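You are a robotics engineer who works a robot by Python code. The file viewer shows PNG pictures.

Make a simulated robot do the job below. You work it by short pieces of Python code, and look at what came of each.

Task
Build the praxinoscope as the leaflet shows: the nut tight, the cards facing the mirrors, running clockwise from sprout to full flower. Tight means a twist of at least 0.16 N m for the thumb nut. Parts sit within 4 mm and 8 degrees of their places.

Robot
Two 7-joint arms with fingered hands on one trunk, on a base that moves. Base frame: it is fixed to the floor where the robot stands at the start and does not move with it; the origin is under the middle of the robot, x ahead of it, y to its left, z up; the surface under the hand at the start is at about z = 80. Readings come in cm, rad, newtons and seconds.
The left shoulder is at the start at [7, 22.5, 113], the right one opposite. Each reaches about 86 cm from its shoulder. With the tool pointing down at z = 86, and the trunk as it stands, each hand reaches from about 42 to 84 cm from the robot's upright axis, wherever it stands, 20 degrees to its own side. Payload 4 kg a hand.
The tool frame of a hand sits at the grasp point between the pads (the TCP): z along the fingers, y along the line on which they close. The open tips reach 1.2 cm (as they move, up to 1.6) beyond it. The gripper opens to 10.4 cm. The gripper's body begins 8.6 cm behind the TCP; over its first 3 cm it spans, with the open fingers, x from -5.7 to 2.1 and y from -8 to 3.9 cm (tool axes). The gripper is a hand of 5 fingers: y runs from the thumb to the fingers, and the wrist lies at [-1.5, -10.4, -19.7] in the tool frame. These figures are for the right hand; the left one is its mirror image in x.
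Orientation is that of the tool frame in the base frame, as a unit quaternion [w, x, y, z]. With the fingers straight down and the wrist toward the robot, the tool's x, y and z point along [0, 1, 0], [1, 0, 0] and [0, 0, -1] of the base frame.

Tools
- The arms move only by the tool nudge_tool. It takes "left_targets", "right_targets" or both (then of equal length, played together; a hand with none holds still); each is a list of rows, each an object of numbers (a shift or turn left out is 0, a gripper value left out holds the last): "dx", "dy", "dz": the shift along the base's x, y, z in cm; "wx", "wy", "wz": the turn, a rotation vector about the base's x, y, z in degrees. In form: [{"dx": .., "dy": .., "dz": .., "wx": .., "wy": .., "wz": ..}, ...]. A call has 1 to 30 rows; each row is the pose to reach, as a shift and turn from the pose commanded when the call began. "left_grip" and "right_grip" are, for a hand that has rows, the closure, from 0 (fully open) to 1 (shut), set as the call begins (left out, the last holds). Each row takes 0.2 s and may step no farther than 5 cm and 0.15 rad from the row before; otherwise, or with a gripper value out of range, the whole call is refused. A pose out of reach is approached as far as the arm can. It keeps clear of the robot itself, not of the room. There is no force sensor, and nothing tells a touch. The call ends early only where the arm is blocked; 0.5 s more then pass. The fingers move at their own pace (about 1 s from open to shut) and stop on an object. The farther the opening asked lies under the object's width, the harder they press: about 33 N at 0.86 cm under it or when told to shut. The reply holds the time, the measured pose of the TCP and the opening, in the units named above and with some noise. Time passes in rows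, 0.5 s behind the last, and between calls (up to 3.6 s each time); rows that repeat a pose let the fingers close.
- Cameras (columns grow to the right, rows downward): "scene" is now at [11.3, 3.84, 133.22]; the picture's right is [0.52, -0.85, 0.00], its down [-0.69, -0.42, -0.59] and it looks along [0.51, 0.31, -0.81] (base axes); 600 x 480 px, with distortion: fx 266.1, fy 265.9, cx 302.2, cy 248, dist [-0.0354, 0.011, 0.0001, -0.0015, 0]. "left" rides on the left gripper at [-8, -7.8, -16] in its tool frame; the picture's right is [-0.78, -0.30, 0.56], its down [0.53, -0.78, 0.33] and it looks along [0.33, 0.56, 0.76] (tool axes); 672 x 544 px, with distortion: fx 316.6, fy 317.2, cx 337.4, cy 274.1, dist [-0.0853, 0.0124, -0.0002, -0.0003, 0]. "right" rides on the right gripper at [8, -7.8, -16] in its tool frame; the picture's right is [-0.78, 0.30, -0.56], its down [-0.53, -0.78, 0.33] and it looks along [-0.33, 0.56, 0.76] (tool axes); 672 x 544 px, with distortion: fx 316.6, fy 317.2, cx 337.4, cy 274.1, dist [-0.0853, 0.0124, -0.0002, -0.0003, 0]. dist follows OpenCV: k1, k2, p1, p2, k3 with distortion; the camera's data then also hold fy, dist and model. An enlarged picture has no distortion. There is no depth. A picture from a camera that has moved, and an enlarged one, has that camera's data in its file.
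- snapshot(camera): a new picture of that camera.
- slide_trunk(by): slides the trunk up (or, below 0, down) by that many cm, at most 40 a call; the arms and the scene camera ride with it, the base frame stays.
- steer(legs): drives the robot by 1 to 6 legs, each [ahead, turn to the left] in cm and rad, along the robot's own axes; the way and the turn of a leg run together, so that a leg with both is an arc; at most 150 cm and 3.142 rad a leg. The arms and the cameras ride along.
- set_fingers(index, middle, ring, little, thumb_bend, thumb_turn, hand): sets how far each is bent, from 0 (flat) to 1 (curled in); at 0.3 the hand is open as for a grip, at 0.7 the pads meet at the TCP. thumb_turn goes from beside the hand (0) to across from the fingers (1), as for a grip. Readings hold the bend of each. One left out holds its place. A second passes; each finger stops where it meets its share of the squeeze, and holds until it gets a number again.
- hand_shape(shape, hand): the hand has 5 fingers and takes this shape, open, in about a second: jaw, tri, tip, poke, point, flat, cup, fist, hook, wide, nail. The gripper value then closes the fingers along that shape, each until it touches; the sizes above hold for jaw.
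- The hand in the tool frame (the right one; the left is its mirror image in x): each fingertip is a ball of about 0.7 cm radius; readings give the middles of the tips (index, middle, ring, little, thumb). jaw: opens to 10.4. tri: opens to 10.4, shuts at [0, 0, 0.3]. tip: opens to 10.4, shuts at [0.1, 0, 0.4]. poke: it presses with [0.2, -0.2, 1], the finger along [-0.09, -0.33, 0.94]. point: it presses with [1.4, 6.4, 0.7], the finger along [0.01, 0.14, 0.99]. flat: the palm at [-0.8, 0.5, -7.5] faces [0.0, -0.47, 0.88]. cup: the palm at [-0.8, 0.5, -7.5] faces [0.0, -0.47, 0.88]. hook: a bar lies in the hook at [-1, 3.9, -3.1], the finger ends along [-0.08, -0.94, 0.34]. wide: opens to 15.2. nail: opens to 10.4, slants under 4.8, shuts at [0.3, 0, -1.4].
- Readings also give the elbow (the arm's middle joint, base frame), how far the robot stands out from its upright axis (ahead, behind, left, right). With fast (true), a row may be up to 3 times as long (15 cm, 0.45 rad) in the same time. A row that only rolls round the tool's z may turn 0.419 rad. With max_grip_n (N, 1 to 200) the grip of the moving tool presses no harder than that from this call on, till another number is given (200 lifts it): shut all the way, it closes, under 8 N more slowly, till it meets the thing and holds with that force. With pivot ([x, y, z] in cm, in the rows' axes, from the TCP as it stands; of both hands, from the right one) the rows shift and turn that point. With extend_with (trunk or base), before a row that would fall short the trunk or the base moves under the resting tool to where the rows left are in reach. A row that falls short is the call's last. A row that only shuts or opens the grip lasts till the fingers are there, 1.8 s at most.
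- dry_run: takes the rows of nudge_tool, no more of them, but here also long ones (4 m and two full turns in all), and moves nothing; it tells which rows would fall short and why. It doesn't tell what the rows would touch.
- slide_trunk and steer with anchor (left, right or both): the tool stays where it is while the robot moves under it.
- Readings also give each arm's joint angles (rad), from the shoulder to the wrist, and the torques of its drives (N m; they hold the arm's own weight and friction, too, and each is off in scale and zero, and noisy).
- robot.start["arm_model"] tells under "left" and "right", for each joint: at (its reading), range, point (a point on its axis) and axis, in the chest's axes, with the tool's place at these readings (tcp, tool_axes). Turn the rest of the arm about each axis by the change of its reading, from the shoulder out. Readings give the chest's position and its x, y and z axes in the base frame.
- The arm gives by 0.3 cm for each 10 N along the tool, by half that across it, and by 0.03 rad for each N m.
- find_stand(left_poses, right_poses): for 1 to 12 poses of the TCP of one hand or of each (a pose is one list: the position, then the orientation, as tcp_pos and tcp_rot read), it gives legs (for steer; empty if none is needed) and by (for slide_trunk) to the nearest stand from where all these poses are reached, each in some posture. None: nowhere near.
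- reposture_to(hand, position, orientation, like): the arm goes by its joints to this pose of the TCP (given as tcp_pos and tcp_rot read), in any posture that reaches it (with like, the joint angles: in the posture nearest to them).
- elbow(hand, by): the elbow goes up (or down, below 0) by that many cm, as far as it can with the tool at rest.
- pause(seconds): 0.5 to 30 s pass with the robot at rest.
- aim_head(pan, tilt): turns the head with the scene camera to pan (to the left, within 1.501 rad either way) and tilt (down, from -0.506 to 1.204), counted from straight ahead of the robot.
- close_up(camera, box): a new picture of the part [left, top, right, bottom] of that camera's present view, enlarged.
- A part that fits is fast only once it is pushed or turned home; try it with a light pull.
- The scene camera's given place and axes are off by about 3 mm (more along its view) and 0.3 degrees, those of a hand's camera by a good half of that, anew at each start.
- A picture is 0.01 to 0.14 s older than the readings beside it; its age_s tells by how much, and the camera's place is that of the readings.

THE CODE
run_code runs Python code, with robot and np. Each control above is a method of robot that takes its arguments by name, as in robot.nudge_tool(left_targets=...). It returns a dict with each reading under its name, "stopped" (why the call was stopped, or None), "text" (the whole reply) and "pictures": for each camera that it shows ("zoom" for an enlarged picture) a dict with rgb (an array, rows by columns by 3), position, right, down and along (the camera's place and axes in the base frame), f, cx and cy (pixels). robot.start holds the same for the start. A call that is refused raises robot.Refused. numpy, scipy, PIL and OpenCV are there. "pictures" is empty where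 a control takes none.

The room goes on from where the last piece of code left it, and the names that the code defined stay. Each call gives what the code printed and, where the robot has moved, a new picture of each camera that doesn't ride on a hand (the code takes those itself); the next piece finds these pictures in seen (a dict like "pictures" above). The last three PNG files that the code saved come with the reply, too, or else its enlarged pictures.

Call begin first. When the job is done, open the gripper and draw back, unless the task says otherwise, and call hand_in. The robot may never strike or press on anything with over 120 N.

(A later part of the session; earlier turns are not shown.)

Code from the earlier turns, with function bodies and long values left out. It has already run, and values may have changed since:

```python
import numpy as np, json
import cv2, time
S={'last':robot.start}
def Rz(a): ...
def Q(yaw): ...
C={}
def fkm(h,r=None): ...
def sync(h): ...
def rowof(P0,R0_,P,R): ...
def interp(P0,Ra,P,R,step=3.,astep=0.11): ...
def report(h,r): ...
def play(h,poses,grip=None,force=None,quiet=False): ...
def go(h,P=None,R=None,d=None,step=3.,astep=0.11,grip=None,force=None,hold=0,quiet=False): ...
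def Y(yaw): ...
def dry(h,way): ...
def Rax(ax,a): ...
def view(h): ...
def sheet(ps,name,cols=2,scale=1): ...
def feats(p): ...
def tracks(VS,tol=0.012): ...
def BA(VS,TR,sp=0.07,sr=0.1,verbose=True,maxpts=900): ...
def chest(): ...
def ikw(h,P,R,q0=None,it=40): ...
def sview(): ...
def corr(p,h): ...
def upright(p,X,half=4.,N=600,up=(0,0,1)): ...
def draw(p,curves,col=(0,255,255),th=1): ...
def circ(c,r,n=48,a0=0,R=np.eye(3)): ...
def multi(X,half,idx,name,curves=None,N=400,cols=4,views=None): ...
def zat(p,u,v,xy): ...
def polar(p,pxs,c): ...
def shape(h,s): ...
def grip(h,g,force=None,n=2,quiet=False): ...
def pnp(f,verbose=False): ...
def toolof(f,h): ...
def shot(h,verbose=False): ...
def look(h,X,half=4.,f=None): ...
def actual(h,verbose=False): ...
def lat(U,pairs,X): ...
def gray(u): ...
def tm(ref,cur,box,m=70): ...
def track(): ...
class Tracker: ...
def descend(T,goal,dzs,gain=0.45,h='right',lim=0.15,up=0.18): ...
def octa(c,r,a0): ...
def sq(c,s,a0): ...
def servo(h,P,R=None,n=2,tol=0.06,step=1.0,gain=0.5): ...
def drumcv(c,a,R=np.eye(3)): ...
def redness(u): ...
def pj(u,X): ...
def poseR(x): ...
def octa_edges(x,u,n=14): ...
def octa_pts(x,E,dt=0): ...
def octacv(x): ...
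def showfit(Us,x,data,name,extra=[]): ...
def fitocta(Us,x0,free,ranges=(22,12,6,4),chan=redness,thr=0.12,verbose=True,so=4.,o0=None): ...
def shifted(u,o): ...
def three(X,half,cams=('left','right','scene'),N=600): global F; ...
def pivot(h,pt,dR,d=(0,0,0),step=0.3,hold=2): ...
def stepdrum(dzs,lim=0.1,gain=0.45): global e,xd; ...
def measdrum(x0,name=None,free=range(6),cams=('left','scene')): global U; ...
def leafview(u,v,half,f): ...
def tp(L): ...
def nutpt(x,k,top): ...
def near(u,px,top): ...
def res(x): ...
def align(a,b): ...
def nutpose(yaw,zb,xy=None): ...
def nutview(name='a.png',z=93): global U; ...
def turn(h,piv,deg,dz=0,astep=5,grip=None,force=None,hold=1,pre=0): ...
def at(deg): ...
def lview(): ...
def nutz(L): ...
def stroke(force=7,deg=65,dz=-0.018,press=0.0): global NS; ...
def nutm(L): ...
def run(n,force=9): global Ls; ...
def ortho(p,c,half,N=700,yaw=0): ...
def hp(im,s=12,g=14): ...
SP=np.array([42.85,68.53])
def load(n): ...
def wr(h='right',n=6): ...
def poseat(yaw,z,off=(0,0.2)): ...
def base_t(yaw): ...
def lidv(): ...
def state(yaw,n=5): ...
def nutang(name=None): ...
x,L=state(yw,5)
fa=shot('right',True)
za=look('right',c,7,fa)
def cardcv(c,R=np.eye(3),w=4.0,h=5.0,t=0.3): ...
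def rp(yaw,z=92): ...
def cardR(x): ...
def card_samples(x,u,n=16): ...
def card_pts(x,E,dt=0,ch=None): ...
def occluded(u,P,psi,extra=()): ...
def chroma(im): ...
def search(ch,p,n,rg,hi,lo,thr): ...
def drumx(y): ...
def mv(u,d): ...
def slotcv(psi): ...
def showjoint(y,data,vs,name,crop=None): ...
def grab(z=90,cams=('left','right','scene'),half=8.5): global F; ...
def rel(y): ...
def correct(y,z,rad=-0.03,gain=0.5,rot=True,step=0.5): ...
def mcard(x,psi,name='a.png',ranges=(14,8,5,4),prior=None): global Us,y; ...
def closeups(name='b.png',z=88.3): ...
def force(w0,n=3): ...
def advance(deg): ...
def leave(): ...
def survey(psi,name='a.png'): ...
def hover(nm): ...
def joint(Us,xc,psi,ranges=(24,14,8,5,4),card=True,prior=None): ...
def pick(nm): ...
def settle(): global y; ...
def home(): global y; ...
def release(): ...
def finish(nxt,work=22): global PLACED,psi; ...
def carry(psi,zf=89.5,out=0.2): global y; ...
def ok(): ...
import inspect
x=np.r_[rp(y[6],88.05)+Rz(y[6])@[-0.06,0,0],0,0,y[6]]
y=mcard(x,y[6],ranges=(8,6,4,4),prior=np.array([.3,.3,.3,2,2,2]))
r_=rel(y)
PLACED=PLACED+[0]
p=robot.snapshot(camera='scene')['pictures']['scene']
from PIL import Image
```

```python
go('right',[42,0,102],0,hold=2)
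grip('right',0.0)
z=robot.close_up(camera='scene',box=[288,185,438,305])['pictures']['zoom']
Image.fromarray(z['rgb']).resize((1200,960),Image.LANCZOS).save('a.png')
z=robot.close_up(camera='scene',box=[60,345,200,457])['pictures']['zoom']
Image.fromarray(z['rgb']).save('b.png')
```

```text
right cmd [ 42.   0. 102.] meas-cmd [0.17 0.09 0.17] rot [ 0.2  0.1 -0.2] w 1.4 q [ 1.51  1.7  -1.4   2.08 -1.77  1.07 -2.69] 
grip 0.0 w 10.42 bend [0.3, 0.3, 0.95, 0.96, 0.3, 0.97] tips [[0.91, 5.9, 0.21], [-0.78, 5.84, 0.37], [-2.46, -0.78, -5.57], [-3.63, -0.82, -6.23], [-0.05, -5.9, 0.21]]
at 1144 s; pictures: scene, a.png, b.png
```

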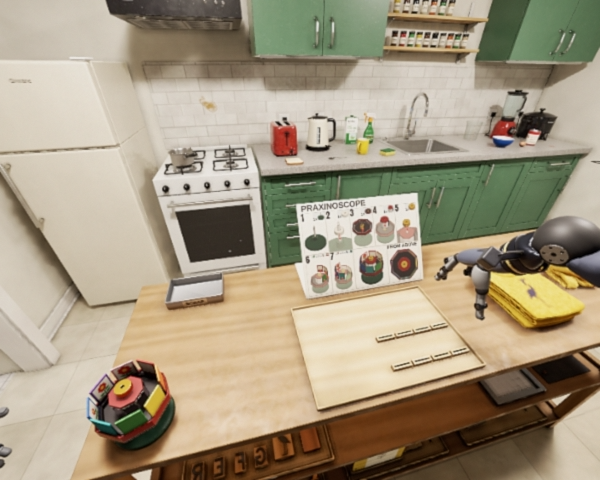

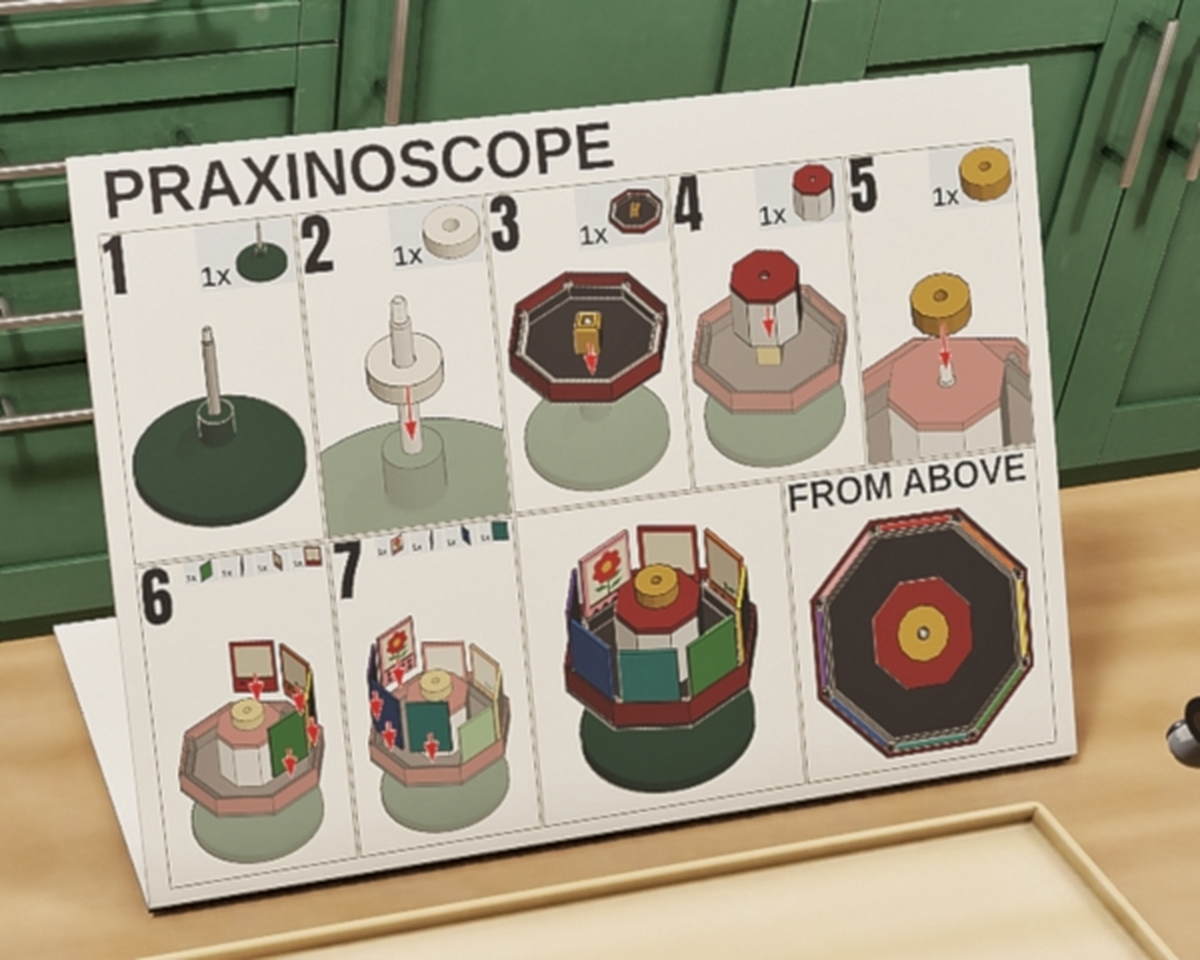

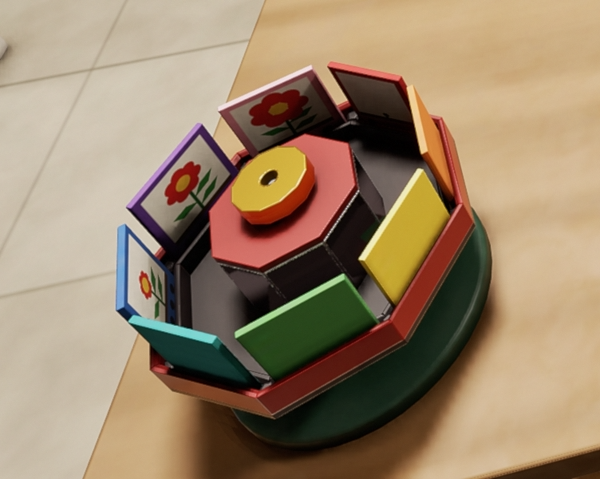

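```python
import os,glob,time
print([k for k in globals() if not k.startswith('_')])
print([(f,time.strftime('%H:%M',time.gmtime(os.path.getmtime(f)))) for f in glob.glob('*')])
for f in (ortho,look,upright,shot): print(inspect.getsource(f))
```

```text
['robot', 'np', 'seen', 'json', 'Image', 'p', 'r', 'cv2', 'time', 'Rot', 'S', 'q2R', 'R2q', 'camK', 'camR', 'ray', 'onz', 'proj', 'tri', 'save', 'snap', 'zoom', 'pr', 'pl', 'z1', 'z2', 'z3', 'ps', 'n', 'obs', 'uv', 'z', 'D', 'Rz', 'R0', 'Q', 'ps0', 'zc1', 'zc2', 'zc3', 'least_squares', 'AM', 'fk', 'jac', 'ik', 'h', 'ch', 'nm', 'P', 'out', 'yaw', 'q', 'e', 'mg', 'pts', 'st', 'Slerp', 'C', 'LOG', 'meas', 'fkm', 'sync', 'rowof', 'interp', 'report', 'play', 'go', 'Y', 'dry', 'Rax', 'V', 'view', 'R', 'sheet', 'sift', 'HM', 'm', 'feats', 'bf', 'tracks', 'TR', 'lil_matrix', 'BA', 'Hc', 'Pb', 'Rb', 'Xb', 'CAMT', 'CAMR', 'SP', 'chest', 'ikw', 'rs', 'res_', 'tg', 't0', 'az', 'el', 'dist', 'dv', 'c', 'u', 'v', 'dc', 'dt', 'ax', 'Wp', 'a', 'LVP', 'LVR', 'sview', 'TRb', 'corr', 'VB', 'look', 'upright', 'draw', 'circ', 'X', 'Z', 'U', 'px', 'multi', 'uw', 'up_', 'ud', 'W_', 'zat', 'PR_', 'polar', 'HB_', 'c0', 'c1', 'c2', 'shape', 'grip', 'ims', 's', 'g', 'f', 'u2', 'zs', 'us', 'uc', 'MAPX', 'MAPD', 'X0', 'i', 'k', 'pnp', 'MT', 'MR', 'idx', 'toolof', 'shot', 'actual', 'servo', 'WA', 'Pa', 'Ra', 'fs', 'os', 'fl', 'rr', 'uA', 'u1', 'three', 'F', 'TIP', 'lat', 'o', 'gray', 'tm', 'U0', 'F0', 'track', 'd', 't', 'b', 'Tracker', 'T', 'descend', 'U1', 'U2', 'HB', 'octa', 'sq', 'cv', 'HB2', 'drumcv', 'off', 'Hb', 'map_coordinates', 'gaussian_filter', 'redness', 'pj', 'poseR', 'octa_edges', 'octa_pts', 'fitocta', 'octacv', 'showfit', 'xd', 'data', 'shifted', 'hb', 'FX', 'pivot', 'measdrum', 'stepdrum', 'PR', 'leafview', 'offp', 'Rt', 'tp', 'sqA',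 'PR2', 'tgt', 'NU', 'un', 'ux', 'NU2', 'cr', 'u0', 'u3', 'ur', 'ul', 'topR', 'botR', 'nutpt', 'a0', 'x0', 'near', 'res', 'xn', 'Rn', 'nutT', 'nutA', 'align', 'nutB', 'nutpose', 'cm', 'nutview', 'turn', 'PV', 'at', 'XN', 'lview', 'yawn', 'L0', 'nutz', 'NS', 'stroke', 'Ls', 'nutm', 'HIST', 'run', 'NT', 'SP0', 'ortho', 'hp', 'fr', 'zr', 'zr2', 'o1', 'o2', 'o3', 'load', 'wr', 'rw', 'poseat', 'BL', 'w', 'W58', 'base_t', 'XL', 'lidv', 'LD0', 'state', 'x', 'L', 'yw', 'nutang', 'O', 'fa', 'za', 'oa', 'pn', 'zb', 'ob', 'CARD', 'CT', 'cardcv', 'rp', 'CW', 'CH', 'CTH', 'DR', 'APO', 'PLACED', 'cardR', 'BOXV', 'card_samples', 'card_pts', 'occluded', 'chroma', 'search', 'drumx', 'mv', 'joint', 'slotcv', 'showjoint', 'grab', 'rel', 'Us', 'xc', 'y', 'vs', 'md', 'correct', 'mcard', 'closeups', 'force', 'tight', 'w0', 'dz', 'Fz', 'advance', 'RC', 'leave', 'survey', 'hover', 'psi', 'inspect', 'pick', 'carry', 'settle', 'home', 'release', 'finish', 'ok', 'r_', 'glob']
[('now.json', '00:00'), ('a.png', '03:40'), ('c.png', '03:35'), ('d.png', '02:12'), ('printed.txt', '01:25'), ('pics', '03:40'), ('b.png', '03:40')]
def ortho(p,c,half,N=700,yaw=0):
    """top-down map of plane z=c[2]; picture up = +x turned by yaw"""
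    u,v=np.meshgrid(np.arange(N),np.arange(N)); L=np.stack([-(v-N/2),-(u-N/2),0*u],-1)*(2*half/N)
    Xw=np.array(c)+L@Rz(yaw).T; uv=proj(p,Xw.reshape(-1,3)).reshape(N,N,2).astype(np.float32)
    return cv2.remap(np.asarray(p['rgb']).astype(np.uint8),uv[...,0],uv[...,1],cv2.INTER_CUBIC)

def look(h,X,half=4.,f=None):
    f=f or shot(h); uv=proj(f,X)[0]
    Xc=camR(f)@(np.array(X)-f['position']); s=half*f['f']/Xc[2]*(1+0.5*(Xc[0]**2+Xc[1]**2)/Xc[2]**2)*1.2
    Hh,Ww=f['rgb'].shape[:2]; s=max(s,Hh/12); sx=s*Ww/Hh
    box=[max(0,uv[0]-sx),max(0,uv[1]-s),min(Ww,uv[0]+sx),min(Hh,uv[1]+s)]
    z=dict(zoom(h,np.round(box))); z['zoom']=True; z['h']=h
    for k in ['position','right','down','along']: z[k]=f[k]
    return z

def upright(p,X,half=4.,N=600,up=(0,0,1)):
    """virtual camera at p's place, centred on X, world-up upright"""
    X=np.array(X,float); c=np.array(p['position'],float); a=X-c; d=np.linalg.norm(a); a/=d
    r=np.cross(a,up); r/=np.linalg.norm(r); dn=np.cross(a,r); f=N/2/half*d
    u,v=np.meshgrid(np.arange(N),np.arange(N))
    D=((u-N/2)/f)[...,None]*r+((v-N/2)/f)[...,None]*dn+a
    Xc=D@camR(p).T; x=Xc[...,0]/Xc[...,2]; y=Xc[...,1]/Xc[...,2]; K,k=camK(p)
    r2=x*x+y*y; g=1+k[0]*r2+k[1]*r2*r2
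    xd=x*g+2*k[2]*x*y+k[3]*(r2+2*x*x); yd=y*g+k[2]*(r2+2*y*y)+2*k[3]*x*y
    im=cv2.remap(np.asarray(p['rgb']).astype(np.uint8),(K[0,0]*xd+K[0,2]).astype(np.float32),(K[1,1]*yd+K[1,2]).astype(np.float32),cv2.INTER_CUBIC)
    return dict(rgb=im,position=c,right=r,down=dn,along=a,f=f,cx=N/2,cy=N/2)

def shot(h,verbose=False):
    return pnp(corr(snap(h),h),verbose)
at 1144 s; pictures: none, as the robot has not moved
```

```python
def desc(v):
    if isinstance(v,dict): return {k:(np.round(x,1).tolist() if k=='position' else getattr(x,'shape',None)) for k,x in v.items() if k in('position','rgb','zoom','h')}
    if isinstance(v,np.ndarray): return v.shape if v.size>10 else np.round(v,2)
    if isinstance(v,(list,tuple)): return [desc(x) for x in v[:4]]
    return v
for k in ['O','fa','za','oa','pn','zb','ob','L','XL','NT','yw','SP','SP0']:
    print(k,desc(globals()[k]))
```

```text
O [(500, 500, 3), (500, 500, 3), (500, 500, 3)]
fa {'position': [39.4, 64.0, 111.9], 'rgb': (544, 672, 3), 'h': None}
za {'position': [39.4, 64.0, 111.9], 'rgb': (544, 672, 3), 'zoom': None, 'h': None}
oa (900, 900, 3)
pn [37.81 65.87 87.95]
zb {'position': [39.4, 64.0, 111.9], 'rgb': (544, 672, 3), 'zoom': None, 'h': None}
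ob (900, 900, 3)
L {'rgb': (600, 600, 3), 'position': [50.7, 98.2, 103.3]}
XL [42.85 68.53 89.5 ]
NT [42.85 68.49 92.98]
yw 36
SP [42.85 68.53]
SP0 [43.49 68.29]
at 1144 s; pictures: none, as the robot has not moved
```

```python
go('right',[46,30,102],8,quiet=True); go('right',[48,58,101],28,hold=3,quiet=True)
f=shot('right'); c=np.r_[SP,92.95]; zn=look('right',c,2.5,f)
o_new=ortho(zn,c,2.4,600); o_old=ortho(za,c,2.4,600); o_old2=ortho(fa,c,2.4,600)
def phase(o):
    hsv=cv2.cvtColor(o,cv2.COLOR_RGB2HSV); g=o[...,1].astype(float)/(o[...,0].astype(float)+1)
    m=((g>0.72)&(o[...,0]>90)).astype(np.uint8); m=cv2.morphologyEx(m,cv2.MORPH_OPEN,np.ones((5,5),np.uint8))
    cs,_=cv2.findContours(m,cv2.RETR_EXTERNAL,cv2.CHAIN_APPROX_NONE); k=max(cs,key=cv2.contourArea)[:,0].astype(float)
    M=cv2.moments(k.astype(np.float32)); ce=np.array([M['m10'],M['m01']])/M['m00']; d=k-ce
    th=np.arctan2(-d[:,0],-d[:,1]); rr=np.hypot(*d.T)
    A=np.stack([np.ones_like(th)]+[fn(n*th) for n in (1,2,3,4,12) for fn in (np.cos,np.sin)],1); b=np.linalg.lstsq(A,rr,rcond=None)[0]
    return round(np.degrees(np.arctan2(b[-1],b[-2]))/12,1), round(np.hypot(b[-1],b[-2]),2), round(b[0]*4.8/600,3), np.round(ce)
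for o in (o_old,o_old2,o_new): print(phase(o))
Image.fromarray(np.hstack([o_old,o_old2,o_new])).save('a.png')
XL_=np.r_[SP,91.5]; Image.fromarray(np.hstack([np.asarray(L['rgb']).astype(np.uint8),np.asarray(lidv()['rgb']).astype(np.uint8)])).save('b.png')
```

```text
(np.float64(0.7), np.float64(1.29), np.float64(1.883), array([384., 276.]))
(np.float64(-8.2), np.float64(0.27), np.float64(1.977), array([388., 263.]))
(np.float64(5.5), np.float64(7.59), np.float64(1.756), array([392., 292.]))
at 1149 s; pictures: scene, a.png, b.png
```

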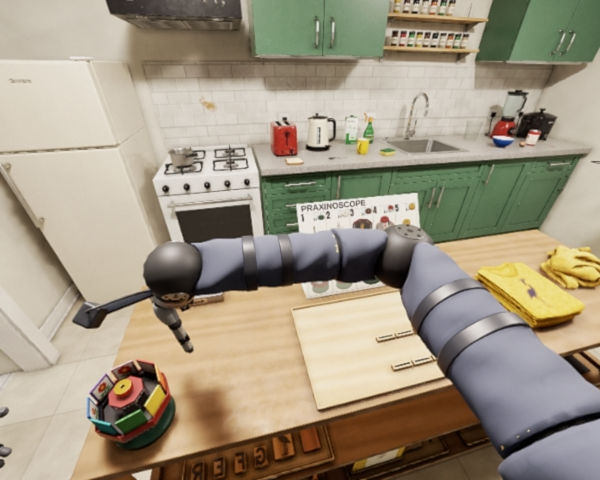

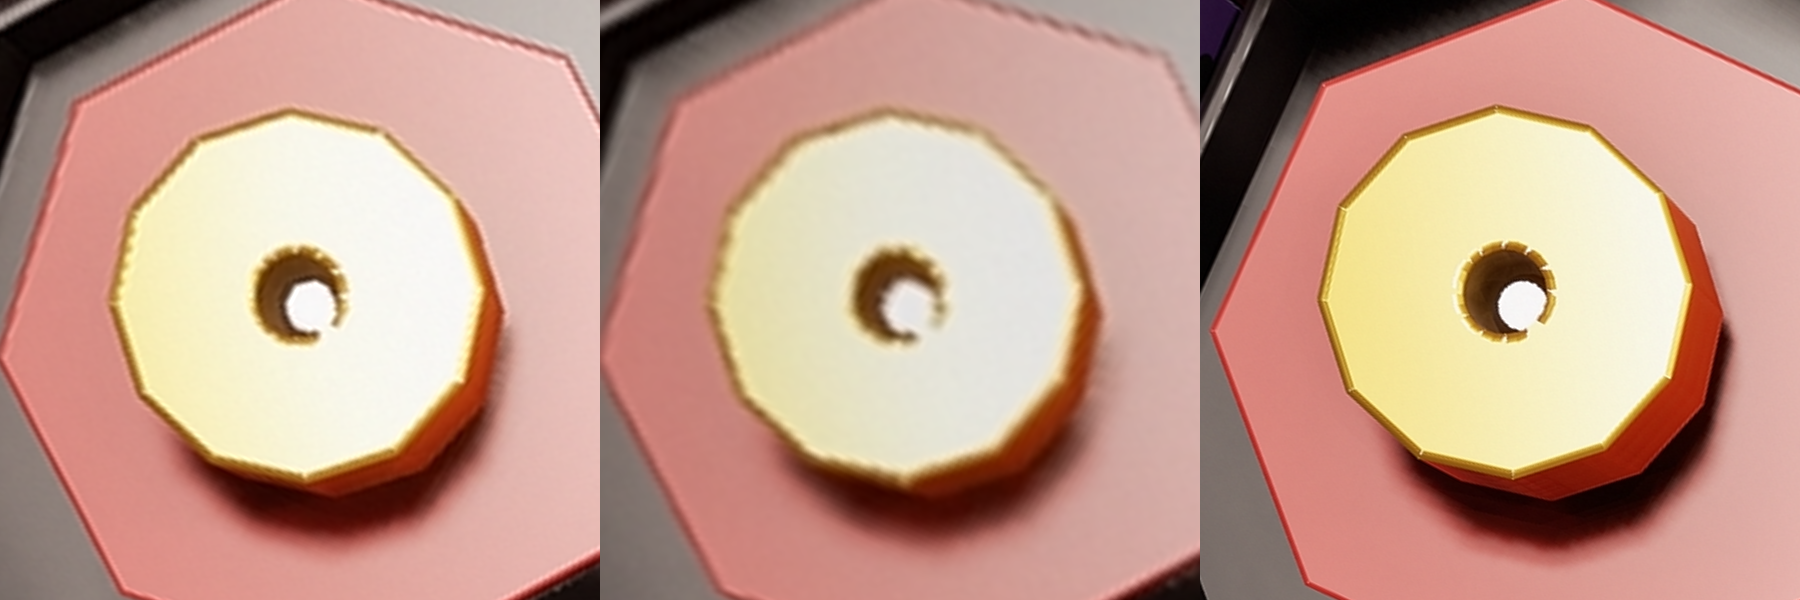

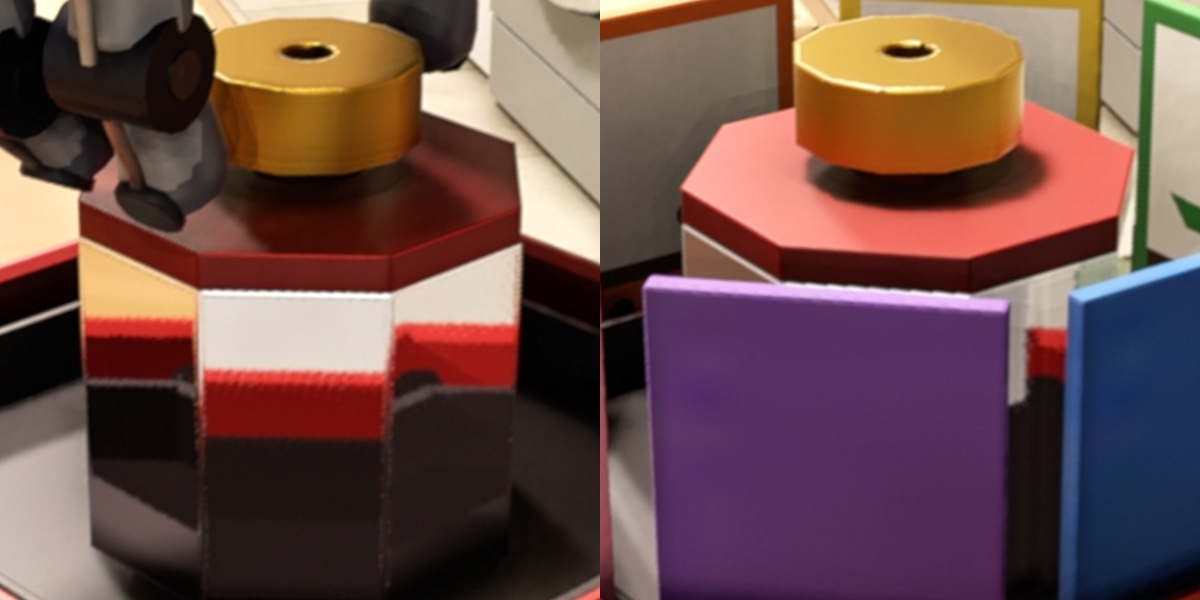

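```python
go('right',[46,35,104],8,quiet=True); go('right',[42,5,104],0,hold=2)
go('left',d=[-4,3,8],step=2,hold=2)
robot.aim_head(pan=0.3,tilt=0.75)
robot.pause(seconds=2)
z=look('scene',np.r_[SP,88],9)
Image.fromarray(np.asarray(z['rgb']).astype(np.uint8)).save('a.png')
print(S['last']['left_grip_width'],S['last']['right_grip_width'])
```

```text
right cmd [ 42.   5. 104.] meas-cmd [ 0.1   0.21 -0.24] rot [ 0.1 -0.1 -0.3] w 10.42 q [ 1.54  1.63 -1.36  2.18 -1.83  1.18 -2.51] 
left cmd [35.61 89.91 98.72] meas-cmd [ 0.17 -0.04 -0.16] rot [-0.1  0.2 -0. ] w 10.38 q [ 0.51  1.45 -0.47  1.46  1.97 -1.81  1.55] 
10.38 10.42
at 1159 s; pictures: scene, a.png
```

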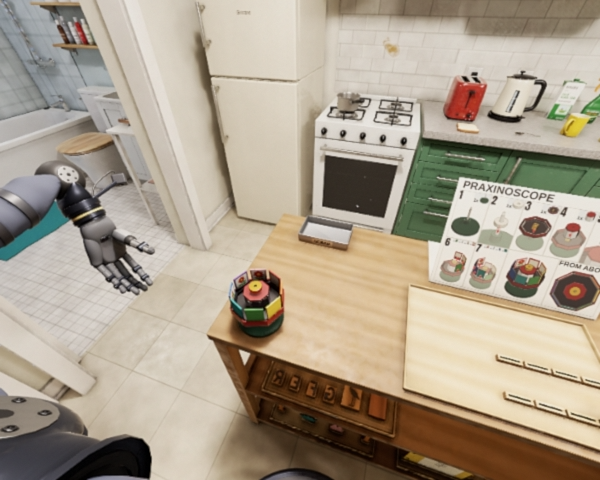

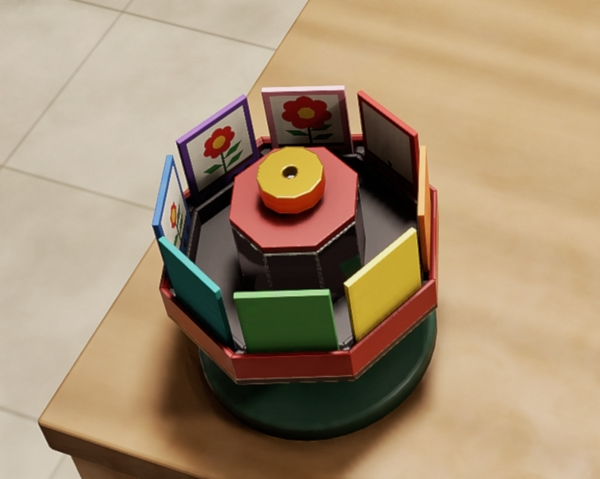

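Request:
hand_in()

```text
Handed in.
```

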